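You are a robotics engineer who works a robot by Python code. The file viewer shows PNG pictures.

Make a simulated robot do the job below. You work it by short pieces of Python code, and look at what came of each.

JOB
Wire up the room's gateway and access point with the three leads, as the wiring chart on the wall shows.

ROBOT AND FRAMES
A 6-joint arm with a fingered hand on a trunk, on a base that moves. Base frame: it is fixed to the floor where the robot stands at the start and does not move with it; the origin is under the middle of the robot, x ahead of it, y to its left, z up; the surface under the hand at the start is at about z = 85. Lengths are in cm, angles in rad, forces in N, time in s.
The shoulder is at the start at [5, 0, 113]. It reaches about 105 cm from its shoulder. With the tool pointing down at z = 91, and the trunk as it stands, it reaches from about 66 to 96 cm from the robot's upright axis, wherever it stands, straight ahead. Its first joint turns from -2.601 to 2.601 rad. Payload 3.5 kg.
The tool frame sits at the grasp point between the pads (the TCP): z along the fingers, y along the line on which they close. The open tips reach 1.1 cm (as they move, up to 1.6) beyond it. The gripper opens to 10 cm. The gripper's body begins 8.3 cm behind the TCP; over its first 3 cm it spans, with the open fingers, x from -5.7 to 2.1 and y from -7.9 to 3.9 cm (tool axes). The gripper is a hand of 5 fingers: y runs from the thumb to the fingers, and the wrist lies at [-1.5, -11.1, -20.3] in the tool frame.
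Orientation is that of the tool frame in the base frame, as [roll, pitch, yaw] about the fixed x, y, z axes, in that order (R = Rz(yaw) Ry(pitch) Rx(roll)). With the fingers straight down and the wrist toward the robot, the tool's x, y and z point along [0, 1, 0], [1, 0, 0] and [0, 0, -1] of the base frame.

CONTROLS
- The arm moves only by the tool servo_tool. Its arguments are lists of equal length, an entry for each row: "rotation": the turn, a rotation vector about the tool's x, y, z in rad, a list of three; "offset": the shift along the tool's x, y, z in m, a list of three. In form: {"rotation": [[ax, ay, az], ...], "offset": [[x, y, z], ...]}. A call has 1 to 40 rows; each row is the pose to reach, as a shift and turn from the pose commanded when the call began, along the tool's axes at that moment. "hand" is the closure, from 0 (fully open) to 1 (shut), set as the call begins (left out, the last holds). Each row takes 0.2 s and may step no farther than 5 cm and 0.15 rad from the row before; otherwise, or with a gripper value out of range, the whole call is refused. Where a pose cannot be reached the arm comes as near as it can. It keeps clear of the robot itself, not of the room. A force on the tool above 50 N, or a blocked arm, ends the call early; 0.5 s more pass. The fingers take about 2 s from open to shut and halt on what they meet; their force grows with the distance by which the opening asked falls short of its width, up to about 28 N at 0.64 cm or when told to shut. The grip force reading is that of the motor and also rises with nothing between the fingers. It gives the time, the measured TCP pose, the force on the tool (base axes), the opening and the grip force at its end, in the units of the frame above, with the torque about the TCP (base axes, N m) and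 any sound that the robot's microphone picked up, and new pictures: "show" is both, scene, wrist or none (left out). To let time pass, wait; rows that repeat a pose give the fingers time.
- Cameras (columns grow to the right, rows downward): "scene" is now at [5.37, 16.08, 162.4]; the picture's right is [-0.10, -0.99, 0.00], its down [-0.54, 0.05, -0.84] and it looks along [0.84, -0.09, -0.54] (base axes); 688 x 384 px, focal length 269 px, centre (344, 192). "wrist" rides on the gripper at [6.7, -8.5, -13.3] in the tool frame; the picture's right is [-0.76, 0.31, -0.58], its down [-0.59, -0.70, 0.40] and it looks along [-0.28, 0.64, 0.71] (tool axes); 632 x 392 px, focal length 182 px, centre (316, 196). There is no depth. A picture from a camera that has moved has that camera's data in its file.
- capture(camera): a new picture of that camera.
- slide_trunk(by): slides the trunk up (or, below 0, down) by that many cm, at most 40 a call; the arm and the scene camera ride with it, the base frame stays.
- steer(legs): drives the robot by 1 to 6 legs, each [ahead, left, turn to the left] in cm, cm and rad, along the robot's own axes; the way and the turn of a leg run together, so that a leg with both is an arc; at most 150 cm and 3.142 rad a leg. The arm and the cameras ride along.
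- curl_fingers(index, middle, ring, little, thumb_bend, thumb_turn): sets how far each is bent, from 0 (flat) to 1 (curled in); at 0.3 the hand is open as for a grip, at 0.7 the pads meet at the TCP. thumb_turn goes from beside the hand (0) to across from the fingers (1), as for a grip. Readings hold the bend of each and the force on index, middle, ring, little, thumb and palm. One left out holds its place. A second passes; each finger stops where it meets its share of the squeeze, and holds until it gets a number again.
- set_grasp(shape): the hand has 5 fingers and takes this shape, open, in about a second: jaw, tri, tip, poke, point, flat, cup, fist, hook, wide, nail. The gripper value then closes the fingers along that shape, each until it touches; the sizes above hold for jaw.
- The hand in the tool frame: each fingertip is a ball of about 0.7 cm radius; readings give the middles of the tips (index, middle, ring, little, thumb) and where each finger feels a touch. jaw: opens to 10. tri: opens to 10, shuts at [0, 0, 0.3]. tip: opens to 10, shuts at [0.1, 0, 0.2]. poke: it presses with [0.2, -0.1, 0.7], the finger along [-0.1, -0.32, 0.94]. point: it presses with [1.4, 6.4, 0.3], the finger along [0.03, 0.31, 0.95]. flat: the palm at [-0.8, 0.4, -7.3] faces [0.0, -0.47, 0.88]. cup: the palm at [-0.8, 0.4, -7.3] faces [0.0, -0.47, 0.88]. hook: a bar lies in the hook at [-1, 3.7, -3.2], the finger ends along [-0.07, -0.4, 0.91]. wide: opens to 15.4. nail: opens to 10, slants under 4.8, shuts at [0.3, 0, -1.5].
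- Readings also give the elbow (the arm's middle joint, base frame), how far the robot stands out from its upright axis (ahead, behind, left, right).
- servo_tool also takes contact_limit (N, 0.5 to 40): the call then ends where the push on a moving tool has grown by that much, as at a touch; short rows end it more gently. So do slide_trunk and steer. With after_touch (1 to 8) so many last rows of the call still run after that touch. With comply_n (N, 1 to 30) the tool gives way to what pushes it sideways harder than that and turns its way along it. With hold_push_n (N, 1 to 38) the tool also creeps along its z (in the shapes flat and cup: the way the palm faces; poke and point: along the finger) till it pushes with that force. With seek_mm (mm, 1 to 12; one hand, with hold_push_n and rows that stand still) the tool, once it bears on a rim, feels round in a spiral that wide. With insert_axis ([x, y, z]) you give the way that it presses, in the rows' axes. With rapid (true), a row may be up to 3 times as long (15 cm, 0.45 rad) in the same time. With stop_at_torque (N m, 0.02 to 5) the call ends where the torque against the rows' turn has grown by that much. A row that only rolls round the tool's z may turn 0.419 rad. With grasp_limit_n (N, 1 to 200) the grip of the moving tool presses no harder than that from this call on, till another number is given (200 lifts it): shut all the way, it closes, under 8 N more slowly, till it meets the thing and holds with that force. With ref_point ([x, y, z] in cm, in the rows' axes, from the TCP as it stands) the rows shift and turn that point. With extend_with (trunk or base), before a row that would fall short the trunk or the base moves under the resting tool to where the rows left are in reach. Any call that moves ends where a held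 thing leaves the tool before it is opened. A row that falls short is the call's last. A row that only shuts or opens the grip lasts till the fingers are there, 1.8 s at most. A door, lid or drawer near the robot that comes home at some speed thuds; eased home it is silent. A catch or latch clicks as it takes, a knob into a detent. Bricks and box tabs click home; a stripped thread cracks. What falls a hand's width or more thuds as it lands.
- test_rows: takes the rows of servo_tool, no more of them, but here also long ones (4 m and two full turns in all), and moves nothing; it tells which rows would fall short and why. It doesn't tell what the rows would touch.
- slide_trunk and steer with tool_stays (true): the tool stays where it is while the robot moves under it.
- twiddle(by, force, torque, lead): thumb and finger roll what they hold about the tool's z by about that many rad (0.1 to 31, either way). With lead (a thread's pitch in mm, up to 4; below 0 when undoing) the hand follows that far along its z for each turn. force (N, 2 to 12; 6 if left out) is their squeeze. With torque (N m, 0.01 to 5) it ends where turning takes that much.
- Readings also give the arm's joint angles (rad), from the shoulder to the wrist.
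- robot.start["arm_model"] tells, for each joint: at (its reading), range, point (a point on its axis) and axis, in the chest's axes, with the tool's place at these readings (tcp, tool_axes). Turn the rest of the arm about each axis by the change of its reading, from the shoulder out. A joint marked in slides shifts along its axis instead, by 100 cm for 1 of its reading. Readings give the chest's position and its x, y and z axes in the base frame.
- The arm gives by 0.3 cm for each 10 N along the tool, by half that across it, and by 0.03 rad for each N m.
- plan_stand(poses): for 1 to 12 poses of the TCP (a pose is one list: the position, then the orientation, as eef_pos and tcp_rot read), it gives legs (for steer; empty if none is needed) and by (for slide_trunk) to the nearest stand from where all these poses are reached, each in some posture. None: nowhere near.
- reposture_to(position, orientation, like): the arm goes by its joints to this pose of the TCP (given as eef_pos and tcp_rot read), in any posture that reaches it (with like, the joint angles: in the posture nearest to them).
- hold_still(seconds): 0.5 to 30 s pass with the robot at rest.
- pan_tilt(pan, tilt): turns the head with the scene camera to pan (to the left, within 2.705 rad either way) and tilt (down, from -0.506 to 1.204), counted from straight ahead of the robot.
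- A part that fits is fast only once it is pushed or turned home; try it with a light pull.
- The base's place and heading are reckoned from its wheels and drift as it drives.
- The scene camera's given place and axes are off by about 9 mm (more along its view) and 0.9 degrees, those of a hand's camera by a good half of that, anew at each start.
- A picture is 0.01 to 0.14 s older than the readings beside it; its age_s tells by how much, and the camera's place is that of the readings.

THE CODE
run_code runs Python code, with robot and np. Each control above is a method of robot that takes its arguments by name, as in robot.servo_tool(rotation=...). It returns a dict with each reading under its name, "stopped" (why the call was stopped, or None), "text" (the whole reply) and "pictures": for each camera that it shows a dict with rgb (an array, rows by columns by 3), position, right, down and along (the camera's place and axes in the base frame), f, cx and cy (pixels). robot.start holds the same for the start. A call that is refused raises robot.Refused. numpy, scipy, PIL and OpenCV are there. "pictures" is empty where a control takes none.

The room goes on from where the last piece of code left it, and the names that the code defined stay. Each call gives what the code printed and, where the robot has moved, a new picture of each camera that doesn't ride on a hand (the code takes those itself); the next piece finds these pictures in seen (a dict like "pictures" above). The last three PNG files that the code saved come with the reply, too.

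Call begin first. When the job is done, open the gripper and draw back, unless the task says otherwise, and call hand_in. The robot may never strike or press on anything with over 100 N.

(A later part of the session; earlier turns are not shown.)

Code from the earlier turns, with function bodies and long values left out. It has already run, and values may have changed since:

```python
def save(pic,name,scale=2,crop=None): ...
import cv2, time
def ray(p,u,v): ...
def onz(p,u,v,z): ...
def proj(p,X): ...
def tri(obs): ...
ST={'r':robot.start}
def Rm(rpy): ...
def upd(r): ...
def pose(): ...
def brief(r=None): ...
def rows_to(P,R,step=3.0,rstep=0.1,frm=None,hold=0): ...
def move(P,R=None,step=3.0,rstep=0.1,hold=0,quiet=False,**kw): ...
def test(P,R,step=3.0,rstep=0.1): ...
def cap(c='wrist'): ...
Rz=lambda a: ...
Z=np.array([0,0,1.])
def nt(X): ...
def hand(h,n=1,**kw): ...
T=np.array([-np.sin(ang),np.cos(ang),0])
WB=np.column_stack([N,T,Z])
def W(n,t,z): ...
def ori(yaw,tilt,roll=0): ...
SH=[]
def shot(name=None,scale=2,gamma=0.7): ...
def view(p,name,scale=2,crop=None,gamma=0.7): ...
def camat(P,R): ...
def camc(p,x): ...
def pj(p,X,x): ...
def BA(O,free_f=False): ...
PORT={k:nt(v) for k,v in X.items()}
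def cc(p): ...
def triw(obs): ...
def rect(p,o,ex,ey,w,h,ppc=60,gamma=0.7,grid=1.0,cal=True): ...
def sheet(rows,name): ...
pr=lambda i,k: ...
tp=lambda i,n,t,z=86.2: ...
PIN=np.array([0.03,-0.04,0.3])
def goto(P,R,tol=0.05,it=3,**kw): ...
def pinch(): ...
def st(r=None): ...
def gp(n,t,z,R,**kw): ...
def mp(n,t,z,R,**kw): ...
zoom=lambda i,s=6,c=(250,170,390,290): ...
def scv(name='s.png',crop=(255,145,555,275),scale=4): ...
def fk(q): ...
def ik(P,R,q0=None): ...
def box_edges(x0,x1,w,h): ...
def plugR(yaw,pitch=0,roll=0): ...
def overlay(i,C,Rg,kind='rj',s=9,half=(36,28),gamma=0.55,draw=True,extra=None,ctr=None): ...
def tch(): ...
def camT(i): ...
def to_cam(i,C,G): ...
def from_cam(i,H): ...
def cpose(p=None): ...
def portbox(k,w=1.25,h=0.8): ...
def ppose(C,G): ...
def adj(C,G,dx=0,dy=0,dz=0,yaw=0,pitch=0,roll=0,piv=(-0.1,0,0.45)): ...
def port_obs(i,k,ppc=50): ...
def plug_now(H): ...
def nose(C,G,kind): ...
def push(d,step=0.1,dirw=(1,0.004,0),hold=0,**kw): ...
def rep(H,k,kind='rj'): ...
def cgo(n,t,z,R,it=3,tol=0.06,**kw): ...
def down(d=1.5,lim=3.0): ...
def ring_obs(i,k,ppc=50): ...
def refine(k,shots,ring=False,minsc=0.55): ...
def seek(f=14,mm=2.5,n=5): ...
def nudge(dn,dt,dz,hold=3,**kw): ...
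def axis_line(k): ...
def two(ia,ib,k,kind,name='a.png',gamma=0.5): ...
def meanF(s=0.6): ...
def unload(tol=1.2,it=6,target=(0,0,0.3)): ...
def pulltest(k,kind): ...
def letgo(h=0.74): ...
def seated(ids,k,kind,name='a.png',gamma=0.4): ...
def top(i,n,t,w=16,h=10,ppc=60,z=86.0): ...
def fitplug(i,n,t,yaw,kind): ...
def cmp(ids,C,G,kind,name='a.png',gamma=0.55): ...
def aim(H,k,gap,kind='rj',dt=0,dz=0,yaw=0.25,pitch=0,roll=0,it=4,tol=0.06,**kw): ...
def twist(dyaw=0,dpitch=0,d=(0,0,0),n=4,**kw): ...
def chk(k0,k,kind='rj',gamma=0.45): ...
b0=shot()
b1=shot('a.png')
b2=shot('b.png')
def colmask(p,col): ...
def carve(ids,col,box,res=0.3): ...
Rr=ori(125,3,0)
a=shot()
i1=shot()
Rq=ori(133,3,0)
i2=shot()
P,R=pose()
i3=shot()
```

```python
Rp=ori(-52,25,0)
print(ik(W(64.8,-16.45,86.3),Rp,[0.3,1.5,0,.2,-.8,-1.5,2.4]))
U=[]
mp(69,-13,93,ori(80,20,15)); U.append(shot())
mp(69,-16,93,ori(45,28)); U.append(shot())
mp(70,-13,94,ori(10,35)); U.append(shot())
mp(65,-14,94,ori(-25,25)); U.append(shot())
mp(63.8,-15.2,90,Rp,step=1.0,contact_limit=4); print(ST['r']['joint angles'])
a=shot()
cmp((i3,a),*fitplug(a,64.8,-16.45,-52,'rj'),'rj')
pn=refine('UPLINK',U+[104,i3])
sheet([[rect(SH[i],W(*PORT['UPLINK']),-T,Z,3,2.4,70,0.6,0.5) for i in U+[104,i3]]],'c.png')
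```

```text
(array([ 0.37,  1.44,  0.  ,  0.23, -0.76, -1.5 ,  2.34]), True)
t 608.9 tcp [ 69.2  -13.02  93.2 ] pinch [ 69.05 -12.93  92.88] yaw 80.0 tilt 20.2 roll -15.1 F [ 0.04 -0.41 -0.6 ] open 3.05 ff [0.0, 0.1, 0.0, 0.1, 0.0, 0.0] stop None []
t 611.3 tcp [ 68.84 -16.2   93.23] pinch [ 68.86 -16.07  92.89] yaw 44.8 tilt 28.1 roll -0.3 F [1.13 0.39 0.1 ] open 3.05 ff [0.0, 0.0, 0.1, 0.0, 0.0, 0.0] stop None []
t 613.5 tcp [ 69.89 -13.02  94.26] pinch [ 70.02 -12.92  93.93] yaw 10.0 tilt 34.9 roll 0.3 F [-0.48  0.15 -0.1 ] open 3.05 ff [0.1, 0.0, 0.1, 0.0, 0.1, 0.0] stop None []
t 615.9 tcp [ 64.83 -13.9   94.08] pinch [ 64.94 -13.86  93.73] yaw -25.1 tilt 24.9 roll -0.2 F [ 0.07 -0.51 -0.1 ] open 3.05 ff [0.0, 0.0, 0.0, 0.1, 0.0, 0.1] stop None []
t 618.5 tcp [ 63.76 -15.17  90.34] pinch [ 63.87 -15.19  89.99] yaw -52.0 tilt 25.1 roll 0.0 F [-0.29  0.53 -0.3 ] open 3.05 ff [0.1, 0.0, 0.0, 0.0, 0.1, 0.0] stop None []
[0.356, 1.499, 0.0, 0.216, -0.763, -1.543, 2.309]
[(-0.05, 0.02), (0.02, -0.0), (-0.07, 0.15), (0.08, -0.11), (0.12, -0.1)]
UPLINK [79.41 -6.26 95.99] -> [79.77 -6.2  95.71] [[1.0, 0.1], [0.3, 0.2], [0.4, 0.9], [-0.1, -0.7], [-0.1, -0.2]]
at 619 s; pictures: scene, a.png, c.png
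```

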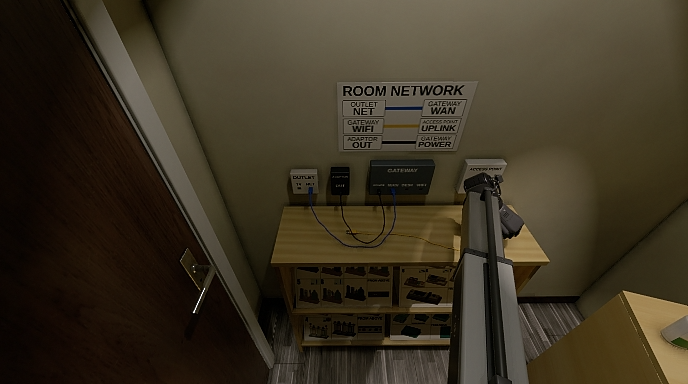

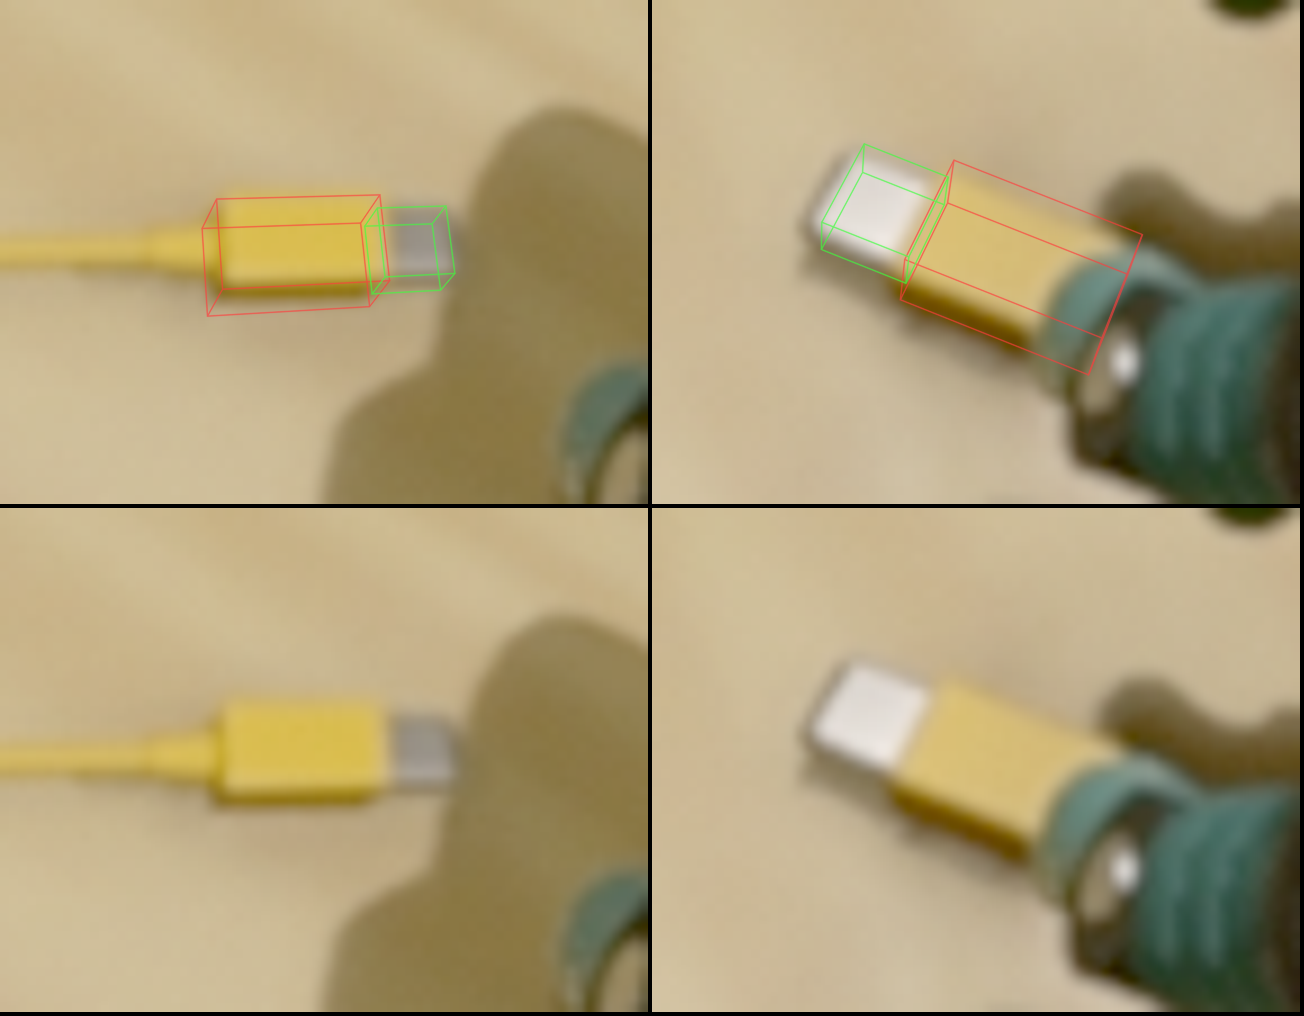

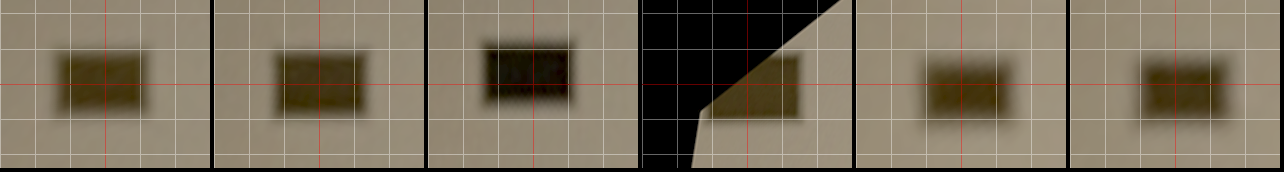

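```python
print(PORT)
st()
```

```text
{'BL': array([79.78, 65.95, 85.99]), 'BR': array([ 81.7 , -27.03,  84.84]), 'DESK': array([78.74, 18.21, 95.87]), 'FR': array([ 54.42, -27.16,  85.11]), 'GUEST': array([ 79.46, -11.84,  95.99]), 'NET': array([79.33, 54.76, 95.88]), 'OUT': array([78.4 , 43.44, 95.93]), 'POWER': array([78.61, 28.94, 95.92]), 'TV': array([79.1 , 59.08, 95.94]), 'UPLINK': array([79.41, -6.26, 95.99]), 'WAN': array([78.68, 23.63, 95.92]), 'WIFI': array([78.68, 12.99, 95.93])}
t 619.0 tcp [ 63.76 -15.18  90.36] pinch [ 63.87 -15.2   90.01] yaw -52.0 tilt 25.1 roll 0.0 F [0.4  0.67 0.  ] open 3.05 ff [0.1, 0.0, 0.1, 0.0, 0.0, 0.0] stop None []
at 619 s; pictures: none, as the robot has not moved
```

```python
s=scv('s.png')
i=shot('w.png')
C,G=fitplug(0,64.92,-16.53,-52,'rj')
cmp([i],C,G,'rj')
```

```text
at 620 s; pictures: scene, s.png, w.png, a.png
```

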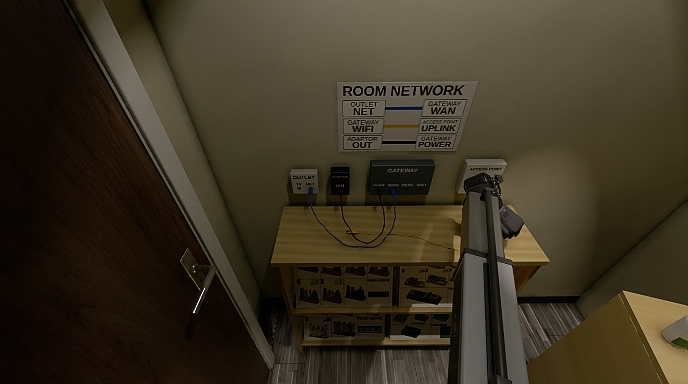

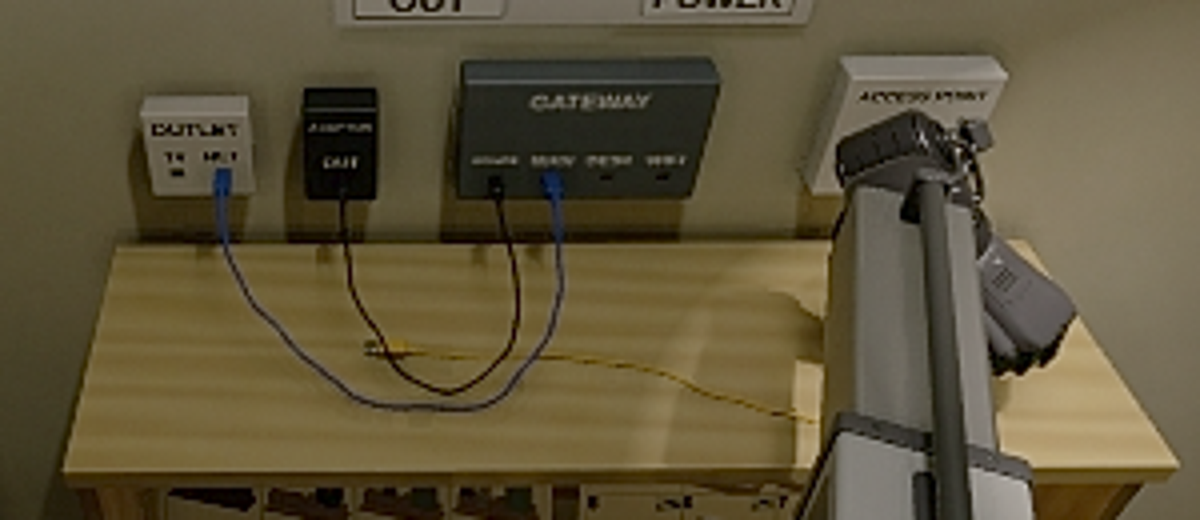

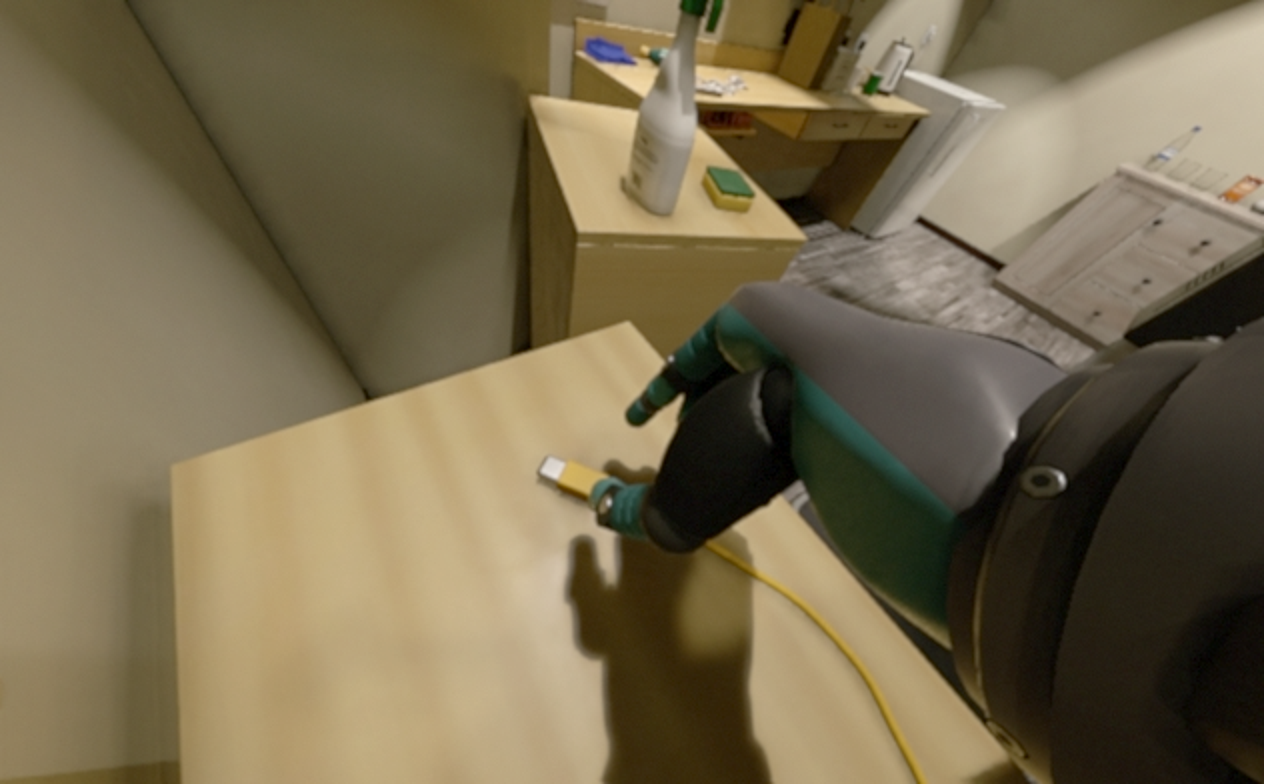

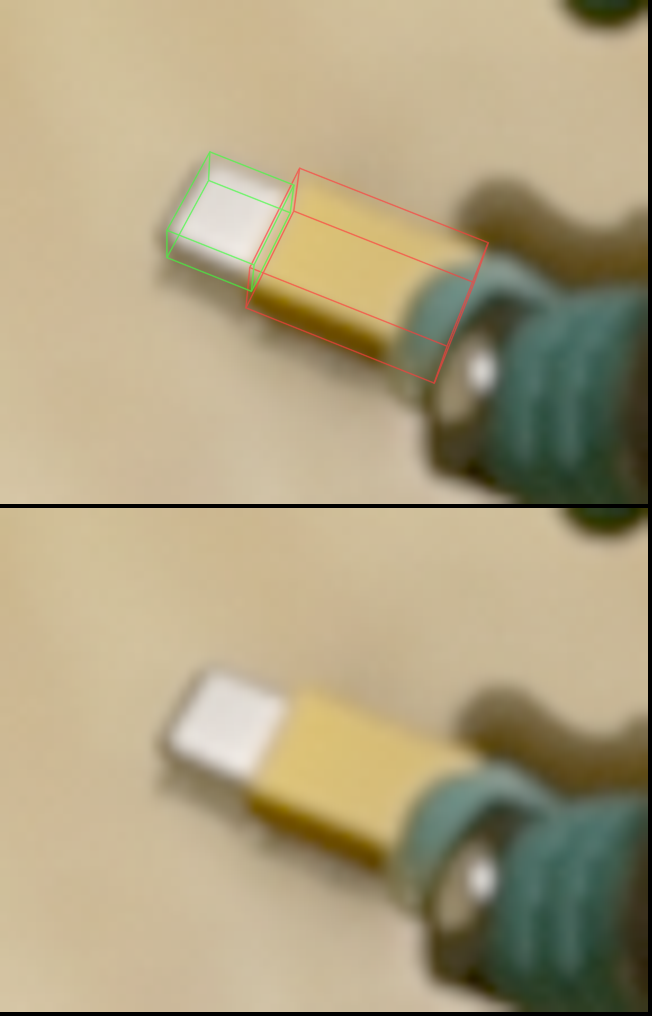

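```python
Rp=ori(-52,25,0)
cgo(64.83,-16.42,86.8,Rp,step=0.7,contact_limit=4); down(1.5,3); i0=shot()
cmp([i,i0],C,G,'rj')
```

```text
cam pinch [ 64.87 -16.29  86.62]
t 622.9 tcp [ 64.74 -16.13  86.95] pinch [ 64.85 -16.15  86.6 ] yaw -52.0 tilt 25.1 roll 0.0 F [ 0.85 -0.02  0.2 ] open 3.05 ff [0.0, 0.0, 0.1, 0.1, 0.0, 0.0] stop None []
cam pinch [ 64.93 -16.2   86.12]
t 625.4 tcp [ 64.87 -16.02  86.25] pinch [ 64.99 -16.04  85.9 ] yaw -52.0 tilt 25.1 roll -0.1 F [-0.36  0.72  1.2 ] open 3.09 ff [0.0, 0.0, 0.0, 0.1, 1.0, 0.0] stop stopped in row 10: the force on the tool changed by as much as was asked; the commanded pose now lies on the row's line, as far along as the tool got []
touch [None, None, None, None, [-0.53, -2.47, 1.19]] tips [-0.07, 2.23, 0.34] [-0.07, -2.38, 0.36] grip 0.1
at 626 s; pictures: scene, a.png
```

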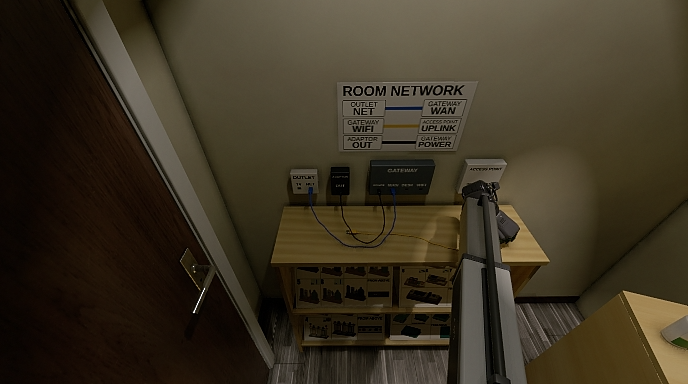

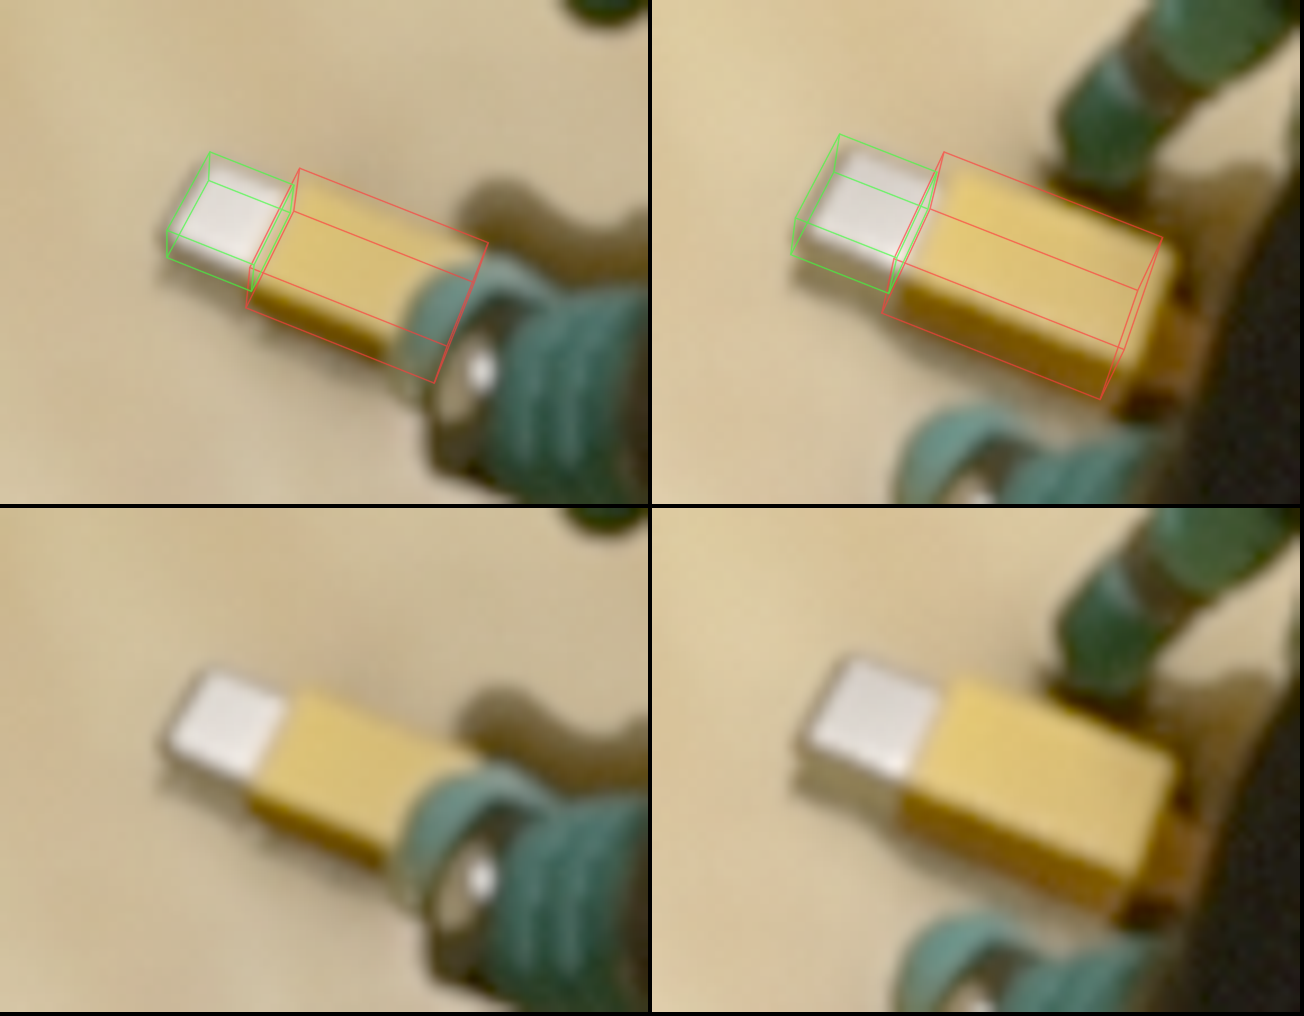

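```python
C,G=adj(C,G,dx=-0.2)
nudge(-0.15,-0.08,0.02,hold=1)
i0=shot(); hand(1.0,1,grasp_limit_n=20); hand(1.0,6); st(); tch(); i1=shot()
P0,R0=cpose(); print('cam pinch',nt(P0+R0@PIN), nt(C))
cmp([i0,i1],C,G,'rj')
```

```text
t 630.3 tcp [ 64.81 -16.18  86.24] pinch [ 64.9  -16.34  85.99] yaw -52.0 tilt 25.1 roll 0.0 F [ 0.16 -0.16  0.2 ] open 1.16 ff [7.0, 0.1, 0.1, 0.1, 6.9, 0.1] stop None []
touch [[0.1, 0.89, 0.33], None, None, None, [0.02, -0.5, 0.18]] tips [0.1, 1.3, 0.36] [0.02, -1.23, 0.24] grip 8.5
cam pinch [ 64.79 -16.37  86.01] [ 64.8  -16.37  85.6 ]
at 631 s; pictures: scene, a.png
```

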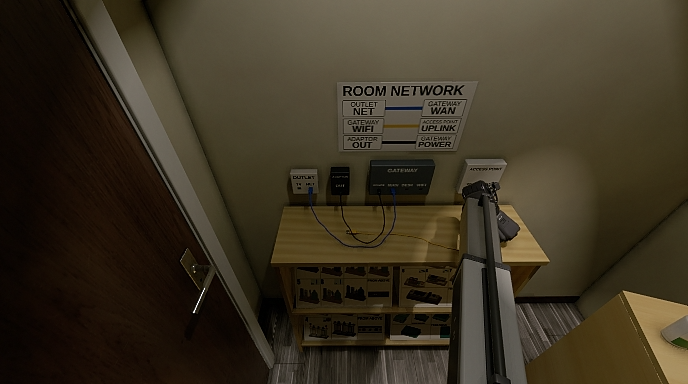

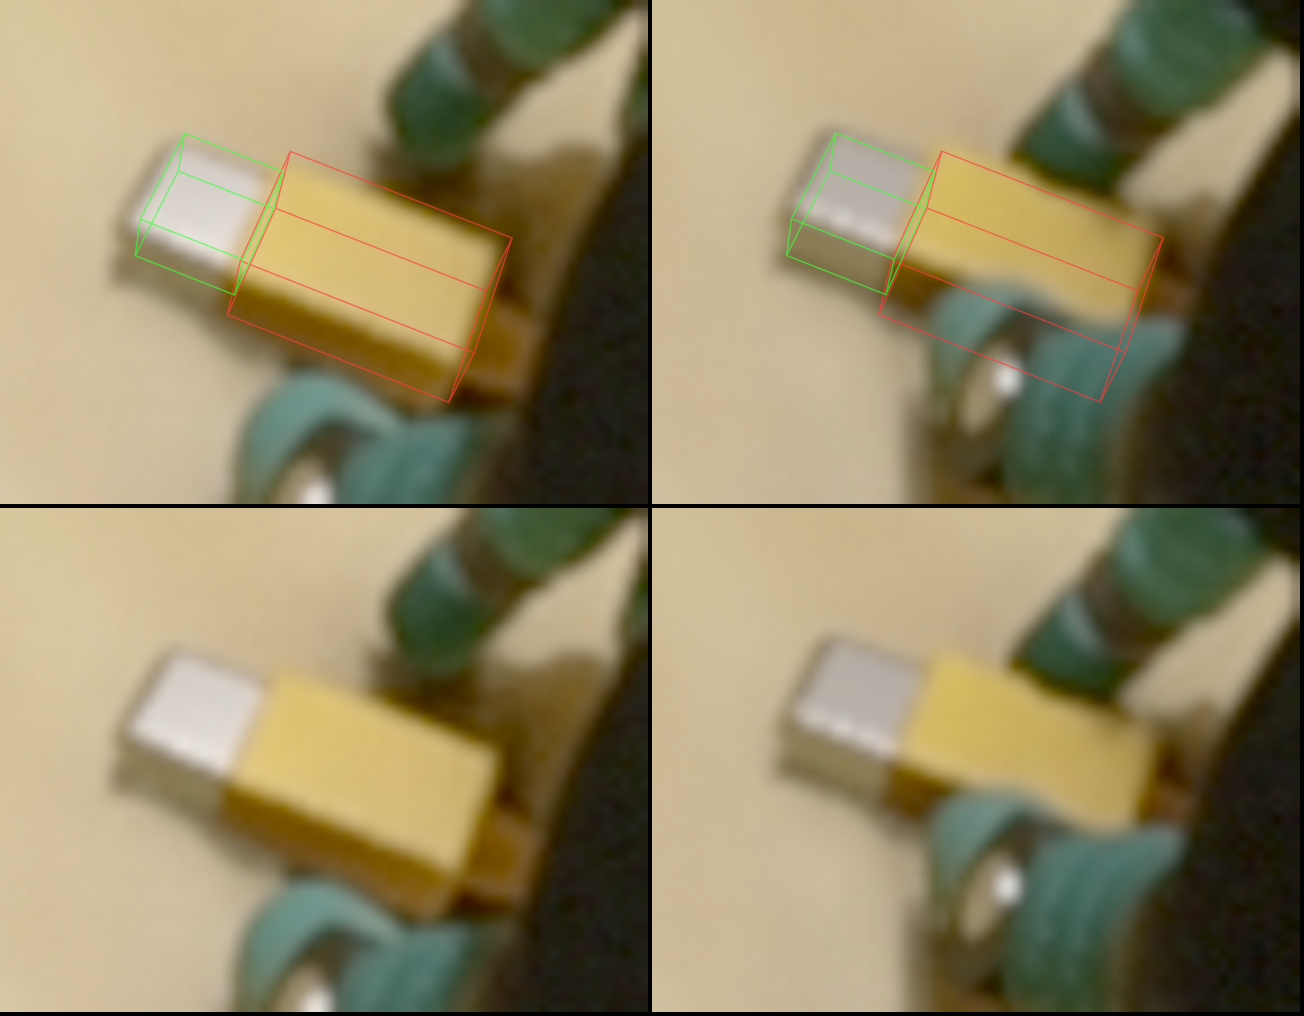

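```python
hand(1.0,5); st(); tch(); i2=shot()
for j,p in enumerate(SH):
    tp=np.array(p['tips']); gap=np.linalg.norm(tp[0]-tp[4])
    if gap<2.9: print(j, np.round(nt(p['P']),1), tp[0],tp[4], round(gap,2))
Ca,Ga=adj(C,G,dx=0.1,dy=-0.02,roll=12)
sheet([[overlay(i2,Ca,Ga,'rj'),overlay(i2,Ca,Ga,'rj',draw=False)]],'a.png')
```

```text
t 631.9 tcp [ 64.81 -16.18  86.24] pinch [ 64.9  -16.4   86.06] yaw -52.0 tilt 25.1 roll 0.0 F [-0.03 -0.54  1.  ] open 1.2 ff [6.7, 0.0, 0.1, 0.0, 6.8, 0.0] stop None []
touch [[0.07, 0.87, 0.29], None, None, None, [0.01, -0.64, 0.22]] tips [0.1, 1.3, 0.36] [0.15, -1.17, 0.16] grip 8.4
12 [67.4  3.8 86.2] [0.06 1.36 0.31] [ 0.   -1.13  0.27] 2.49
13 [67.6  3.8 88.3] [0.06 1.36 0.31] [ 0.   -1.13  0.27] 2.49
14 [ 67.5 -11.9  96.4] [0.06 1.36 0.31] [ 0.   -1.13  0.27] 2.49
15 [ 69.7 -14.2  86.4] [0.09 1.38 0.31] [ 0.   -1.08  0.31] 2.46
25 [74.  41.3 86.3] [0.11 1.09 0.27] [-0.05 -1.31  0.21] 2.41
26 [71.  46.  90.5] [0.11 1.09 0.27] [ 0.06 -1.26  0.25] 2.35
27 [72.9 54.5 96.5] [0.11 1.09 0.27] [ 0.23 -1.35  0.19] 2.44
28 [72.9 54.5 96.5] [0.11 1.09 0.27] [ 0.23 -1.35  0.19] 2.44
29 [75.8 54.6 96.6] [0.11 1.09 0.27] [-0.04 -1.36  0.21] 2.46
30 [76.1 54.5 96.5] [0.11 1.09 0.27] [-0.04 -1.36  0.21] 2.46
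31 [76.8 54.7 96.5] [0.11 1.09 0.27] [ 0.12 -1.28  0.15] 2.37
32 [77.4 54.5 96.6] [0.11 1.09 0.27] [ 0.02 -1.32  0.2 ] 2.41
33 [77.8 54.6 96.7] [0.14 0.94 0.19] [ 0.06 -1.32  0.21] 2.26
34 [77.9 54.6 96.6] [0.23 0.97 0.18] [ 0.21 -1.36  0.29] 2.33
40 [60.6 29.5 86.4] [-0.01  1.23  0.37] [-0.05 -1.05  0.34] 2.28
41 [60.6 29.5 86.4] [0.1  1.28 0.29] [ 0.08 -0.89  0.28] 2.17
42 [60.7 30.4 88.1] [0.1  1.28 0.29] [ 0.08 -0.89  0.28] 2.17
43 [67.  45.8 97.3] [0.19 1.09 0.3 ] [ 0.11 -1.03  0.4 ] 2.12
44 [72.3 43.4 96.9] [0.19 1.09 0.3 ] [ 0.11 -1.03  0.4 ] 2.12
45 [75.3 43.6 96.8] [0.19 1.09 0.3 ] [ 0.21 -1.06  0.38] 2.15
46 [76.1 43.7 96.7] [0.09 1.14 0.26] [ 0.07 -0.98  0.32] 2.12
47 [76.3 43.6 96.8] [0.09 1.14 0.26] [-0.02 -0.93  0.27] 2.07
48 [76.7 43.5 96.7] [0.07 1.17 0.28] [-0.05 -0.97  0.34] 2.14
49 [76.7 43.6 96.7] [0.24 1.14 0.3 ] [-0.12 -0.97  0.31] 2.14
50 [76.6 43.6 96.7] [0.24 1.14 0.3 ] [-0.12 -0.97  0.31] 2.14
51 [76.5 43.6 96.7] [0.16 1.23 0.26] [ 0.01 -0.87  0.28] 2.11
52 [76.7 43.6 96.5] [0.16 1.23 0.26] [ 0.01 -0.87  0.28] 2.11
53 [77.4 43.4 96.5] [0.06 1.22 0.33] [-0.56 -0.78  0.21] 2.1
57 [77.3 43.6 96.5] [0.06 1.08 0.27] [-0.7  -0.79  0.13] 2.02
61 [60.8  7.  86.1] [0.19 1.43 0.32] [-0.01 -0.83  0.26] 2.27
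62 [62.5 15.  87.4] [0.19 1.43 0.32] [ 0.12 -0.95  0.29] 2.38
69 [62.3 15.4 86.2] [0.08 1.48 0.31] [ 0.1  -0.73  0.33] 2.21
70 [66.9 22.  95.1] [0.08 1.48 0.31] [ 0.1  -0.73  0.33] 2.21
71 [72.4 29.2 96.9] [0.08 1.48 0.31] [ 0.1  -0.73  0.33] 2.21
72 [75.5 29.4 96.5] [0.03 1.36 0.37] [ 0.08 -0.84  0.33] 2.2
73 [76.3 29.3 96.7] [0.43 1.39 0.39] [ 0.1  -0.74  0.36] 2.16
74 [76.5 29.7 96.5] [0.11 1.27 0.3 ] [ 0.11 -0.55  0.24] 1.82
75 [76.8 29.6 96.5] [0.3  1.25 0.24] [ 0.08 -0.51  0.15] 1.78
76 [77.5 29.6 96.5] [0.07 1.24 0.25] [ 0.08 -0.51  0.15] 1.75
81 [74.6  2.5 86.4] [0.16 1.69 0.27] [ 0.04 -1.    0.28] 2.69
82 [70.1 12.6 87.6] [0.16 1.69 0.27] [ 0.04 -1.    0.28] 2.69
86 [69.5  8.1 86.3] [0.35 1.33 0.31] [ 0.05 -1.11  0.29] 2.46
87 [67.3  9.2 87.3] [0.14 0.92 0.3 ] [ 0.1  -1.35  0.35] 2.27
94 [66.5  8.4 86.2] [0.1  1.24 0.39] [ 0.07 -1.09  0.29] 2.33
95 [67.7 15.1 94.1] [0.1  1.24 0.39] [ 0.14 -1.26  0.32] 2.5
96 [72.4 23.5 96.7] [0.1  1.24 0.39] [ 0.14 -1.26  0.32] 2.5
97 [75.1 23.7 96.8] [0.13 1.34 0.25] [-0.07 -1.18  0.26] 2.53
98 [75.5 23.7 96.5] [0.13 1.34 0.25] [ 0.04 -1.27  0.29] 2.61
99 [76.3 23.7 96.6] [0.13 1.35 0.31] [ 0.02 -1.13  0.32] 2.48
100 [76.8 23.6 96.6] [0.17 1.39 0.28] [-0.01 -0.96  0.24] 2.36
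101 [77.4 23.9 96.5] [0.2  1.45 0.29] [-0.06 -1.02  0.26] 2.48
109 [ 69.5 -14.3  86.2] [0.05 1.24 0.28] [-0.01 -1.16  0.26] 2.4
120 [ 64.8 -16.2  86.2] [0.1  1.3  0.36] [ 0.02 -1.23  0.24] 2.53
121 [ 64.8 -16.2  86.2] [0.1  1.3  0.36] [ 0.15 -1.17  0.16] 2.48
at 632 s; pictures: scene, a.png
```

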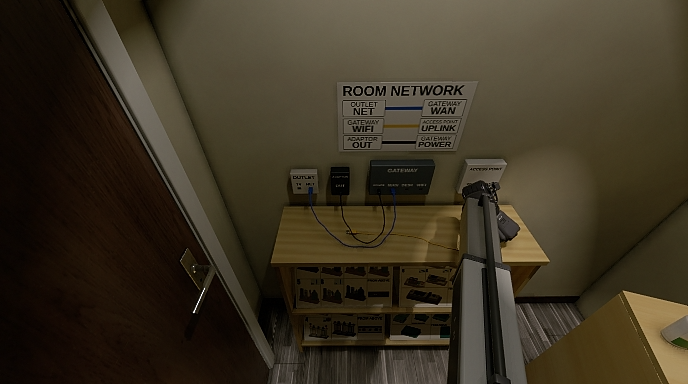

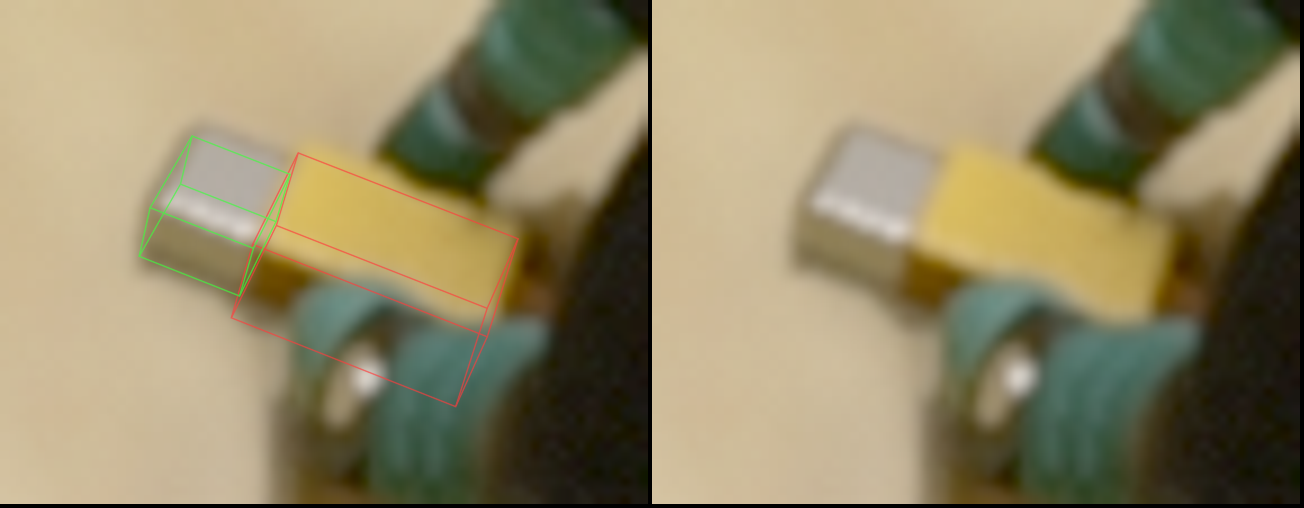

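```python
hand(0.72,3); st(); i3=shot()
sheet([[zoom(j,4,(255,190,365,280)) for j in (12,25,94)],[zoom(j,4,(255,190,365,280)) for j in (109,121,i3)]],'a.png')
P0,R0=cpose(); print('cam pinch',nt(P0+R0@PIN))
for j in (12,25,94,109,121,i3):
    P0,R0=cpose(SH[j]); tp=np.array(SH[j]['tips']); print(j,'idx',nt(P0+R0@tp[0]),'th',nt(P0+R0@tp[4]))
```

```text
t 634.3 tcp [ 64.82 -16.18  86.24] pinch [ 64.89 -16.25  86.04] yaw -52.0 tilt 25.1 roll 0.0 F [-0.51  0.25 -0.6 ] open 3.02 ff [0.0, 0.0, 0.0, 0.0, 0.0, 0.1] stop None []
cam pinch [ 64.79 -16.37  86.02]
12 idx [68.75  3.97 85.96] th [66.26  3.9  86.01]
25 idx [75.07 41.68 86.08] th [72.73 41.09 86.07]
94 idx [65.65  7.38 85.98] th [67.49  8.8  86.07]
109 idx [ 70.48 -13.52  85.9 ] th [ 68.54 -14.94  85.91]
121 idx [ 63.79 -17.26  85.98] th [ 65.71 -15.71  86.19]
122 idx [ 63.12 -17.68  86.  ] th [ 66.34 -15.01  86.14]
at 635 s; pictures: scene, a.png
```

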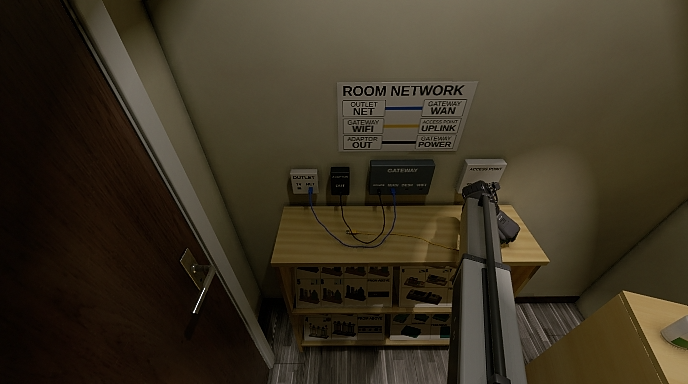

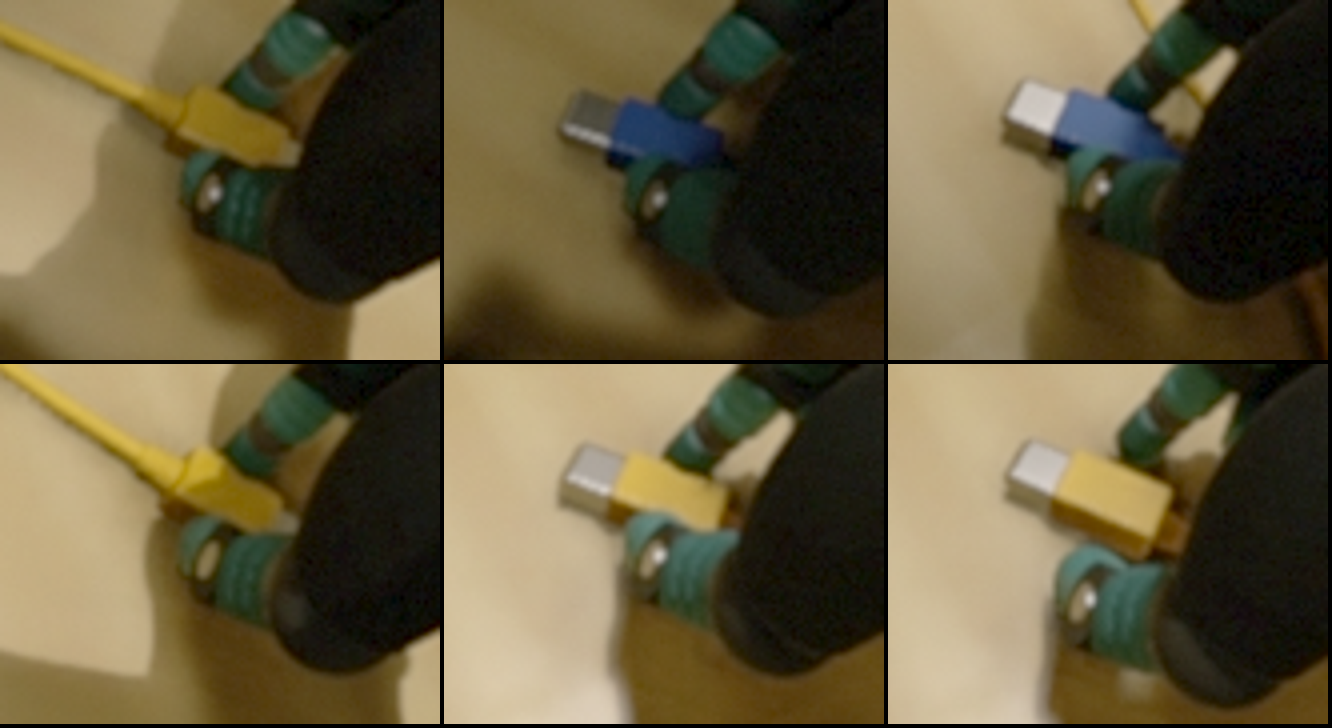

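```python
hand(0.8,3); st()
P0,R0=cpose(); c=nt(P0+R0@PIN)
Rp2=ori(-53,25,-2.0)
print((WB.T@Rp2)[:,1])
cgo(c[0],c[1],86.1,Rp2,step=0.3,contact_limit=3,it=1)
down(0.6,2.5); i0=shot()
P0,R0=cpose(SH[i0]); tp=np.array(SH[i0]['tips']); print('idx',nt(P0+R0@tp[0]),'th',nt(P0+R0@tp[4]))
cmp([i3,i0],C,G,'rj')
```

```text
t 636.5 tcp [ 64.82 -16.16  86.27] pinch [ 64.88 -16.33  86.14] yaw -52.0 tilt 25.1 roll 0.0 F [0.66 0.23 0.5 ] open 1.34 ff [0.9, 0.0, 0.1, 0.1, 1.4, 0.0] stop None []
[-0.8  -0.6   0.03]
cam pinch [ 64.71 -16.35  86.04]
t 637.2 tcp [ 64.77 -16.15  86.29] pinch [ 64.78 -16.32  86.1 ] yaw -52.9 tilt 24.5 roll 2.0 F [-0.12 -0.57 -0.2 ] open 1.59 ff [0.0, 0.0, 0.0, 0.0, 0.0, 0.0] stop None []
cam pinch [ 64.7  -16.33  86.03]
t 638.1 tcp [ 64.69 -16.05  86.28] pinch [ 64.76 -16.16  85.97] yaw -52.9 tilt 24.5 roll 2.0 F [-0.48  0.15  1.2 ] open 2.32 ff [0.1, 0.0, 0.1, 0.0, 1.1, 0.0] stop stopped in row 2: the held thing left the tool; the commanded pose is now the measured one []
touch [None, None, None, None, [-0.55, -1.73, 1.12]] tips [-0.02, 1.69, 0.29] [0.0, -1.68, 0.39] grip 0.1
idx [ 63.3  -17.33  86.07] th [ 66.09 -15.29  85.99]
at 639 s; pictures: scene, a.png
```

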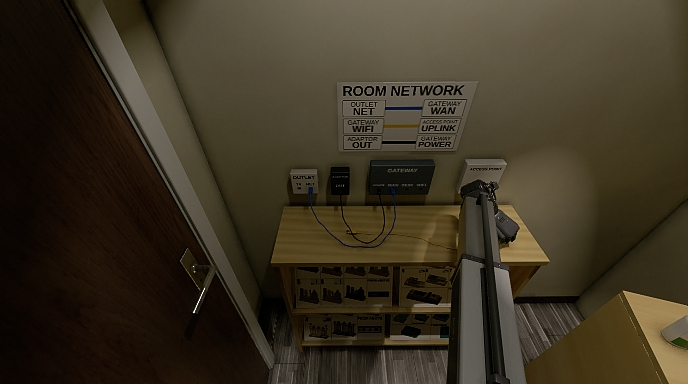

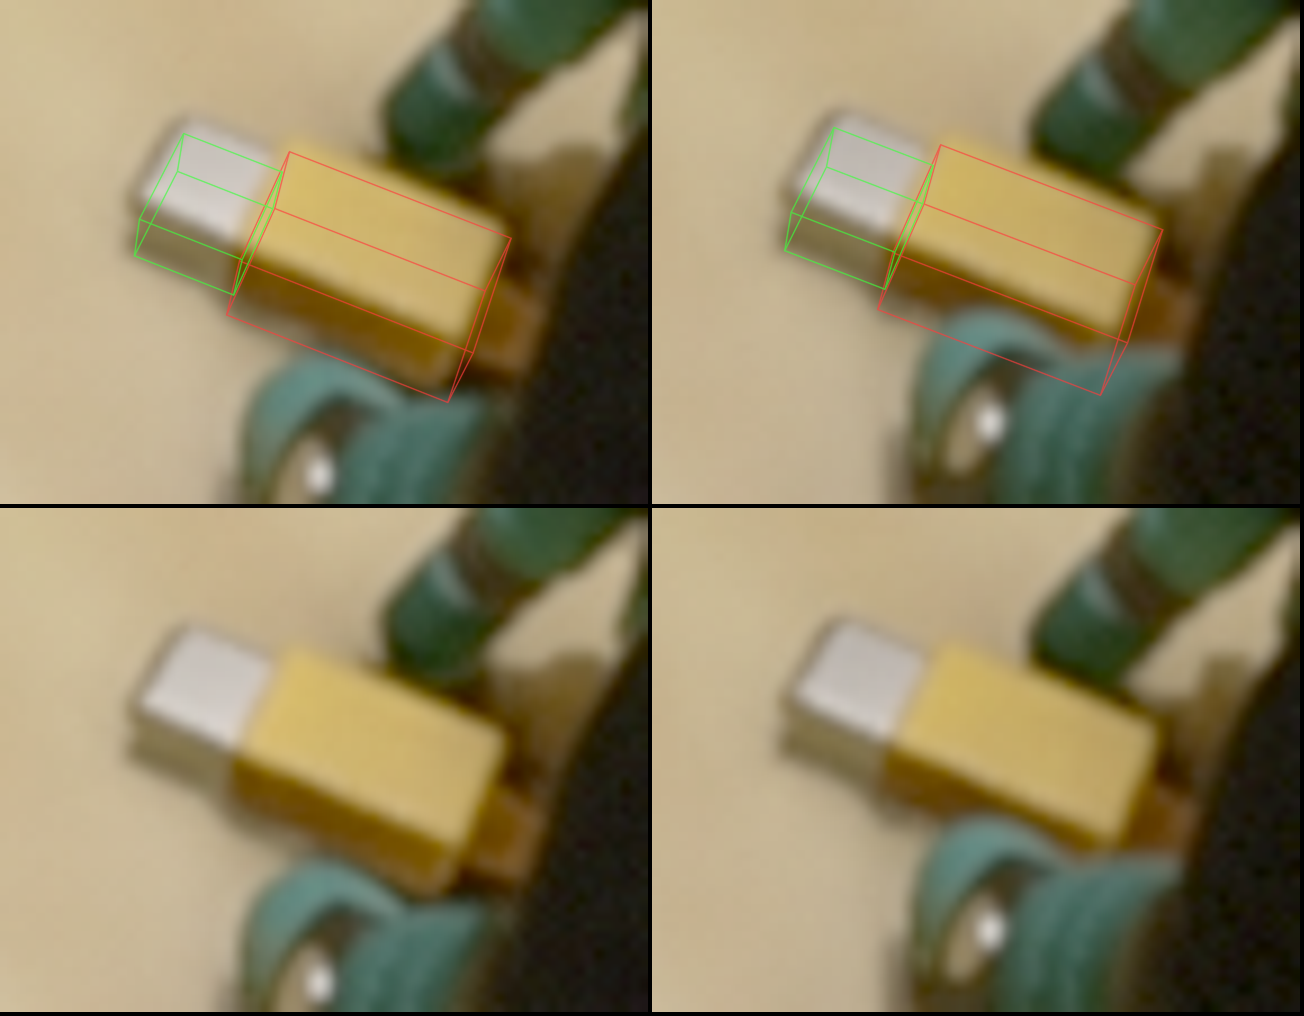

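```python
C,G=adj(C,G,dy=-0.17,dx=0.03,yaw=-1)
nudge(0,-0.05,-0.08,hold=1)
i0=shot(); hand(1.0,1,grasp_limit_n=20); hand(1.0,6); st(); tch(); i1=shot()
P0,R0=cpose(SH[i1]); tp=np.array(SH[i1]['tips']); print('idx',nt(P0+R0@tp[0]),'th',nt(P0+R0@tp[4]),nt(C))
cmp([i0,i1],C,G,'rj')
```

```text
t 642.4 tcp [ 64.62 -16.1   86.33] pinch [ 64.65 -16.3   86.15] yaw -52.9 tilt 24.5 roll 2.0 F [-0.41 -0.04  0.9 ] open 1.05 ff [8.6, 0.1, 0.1, 0.0, 9.4, 0.0] stop None []
touch [[0.09, 0.92, 0.32], None, None, None, [0.06, -0.54, 0.34]] tips [0.13, 1.27, 0.27] [0.04, -1.09, 0.21] grip 9.2
idx [ 63.75 -17.19  86.04] th [ 65.56 -15.68  85.98] [ 64.68 -16.5   85.6 ]
at 643 s; pictures: scene, a.png
```

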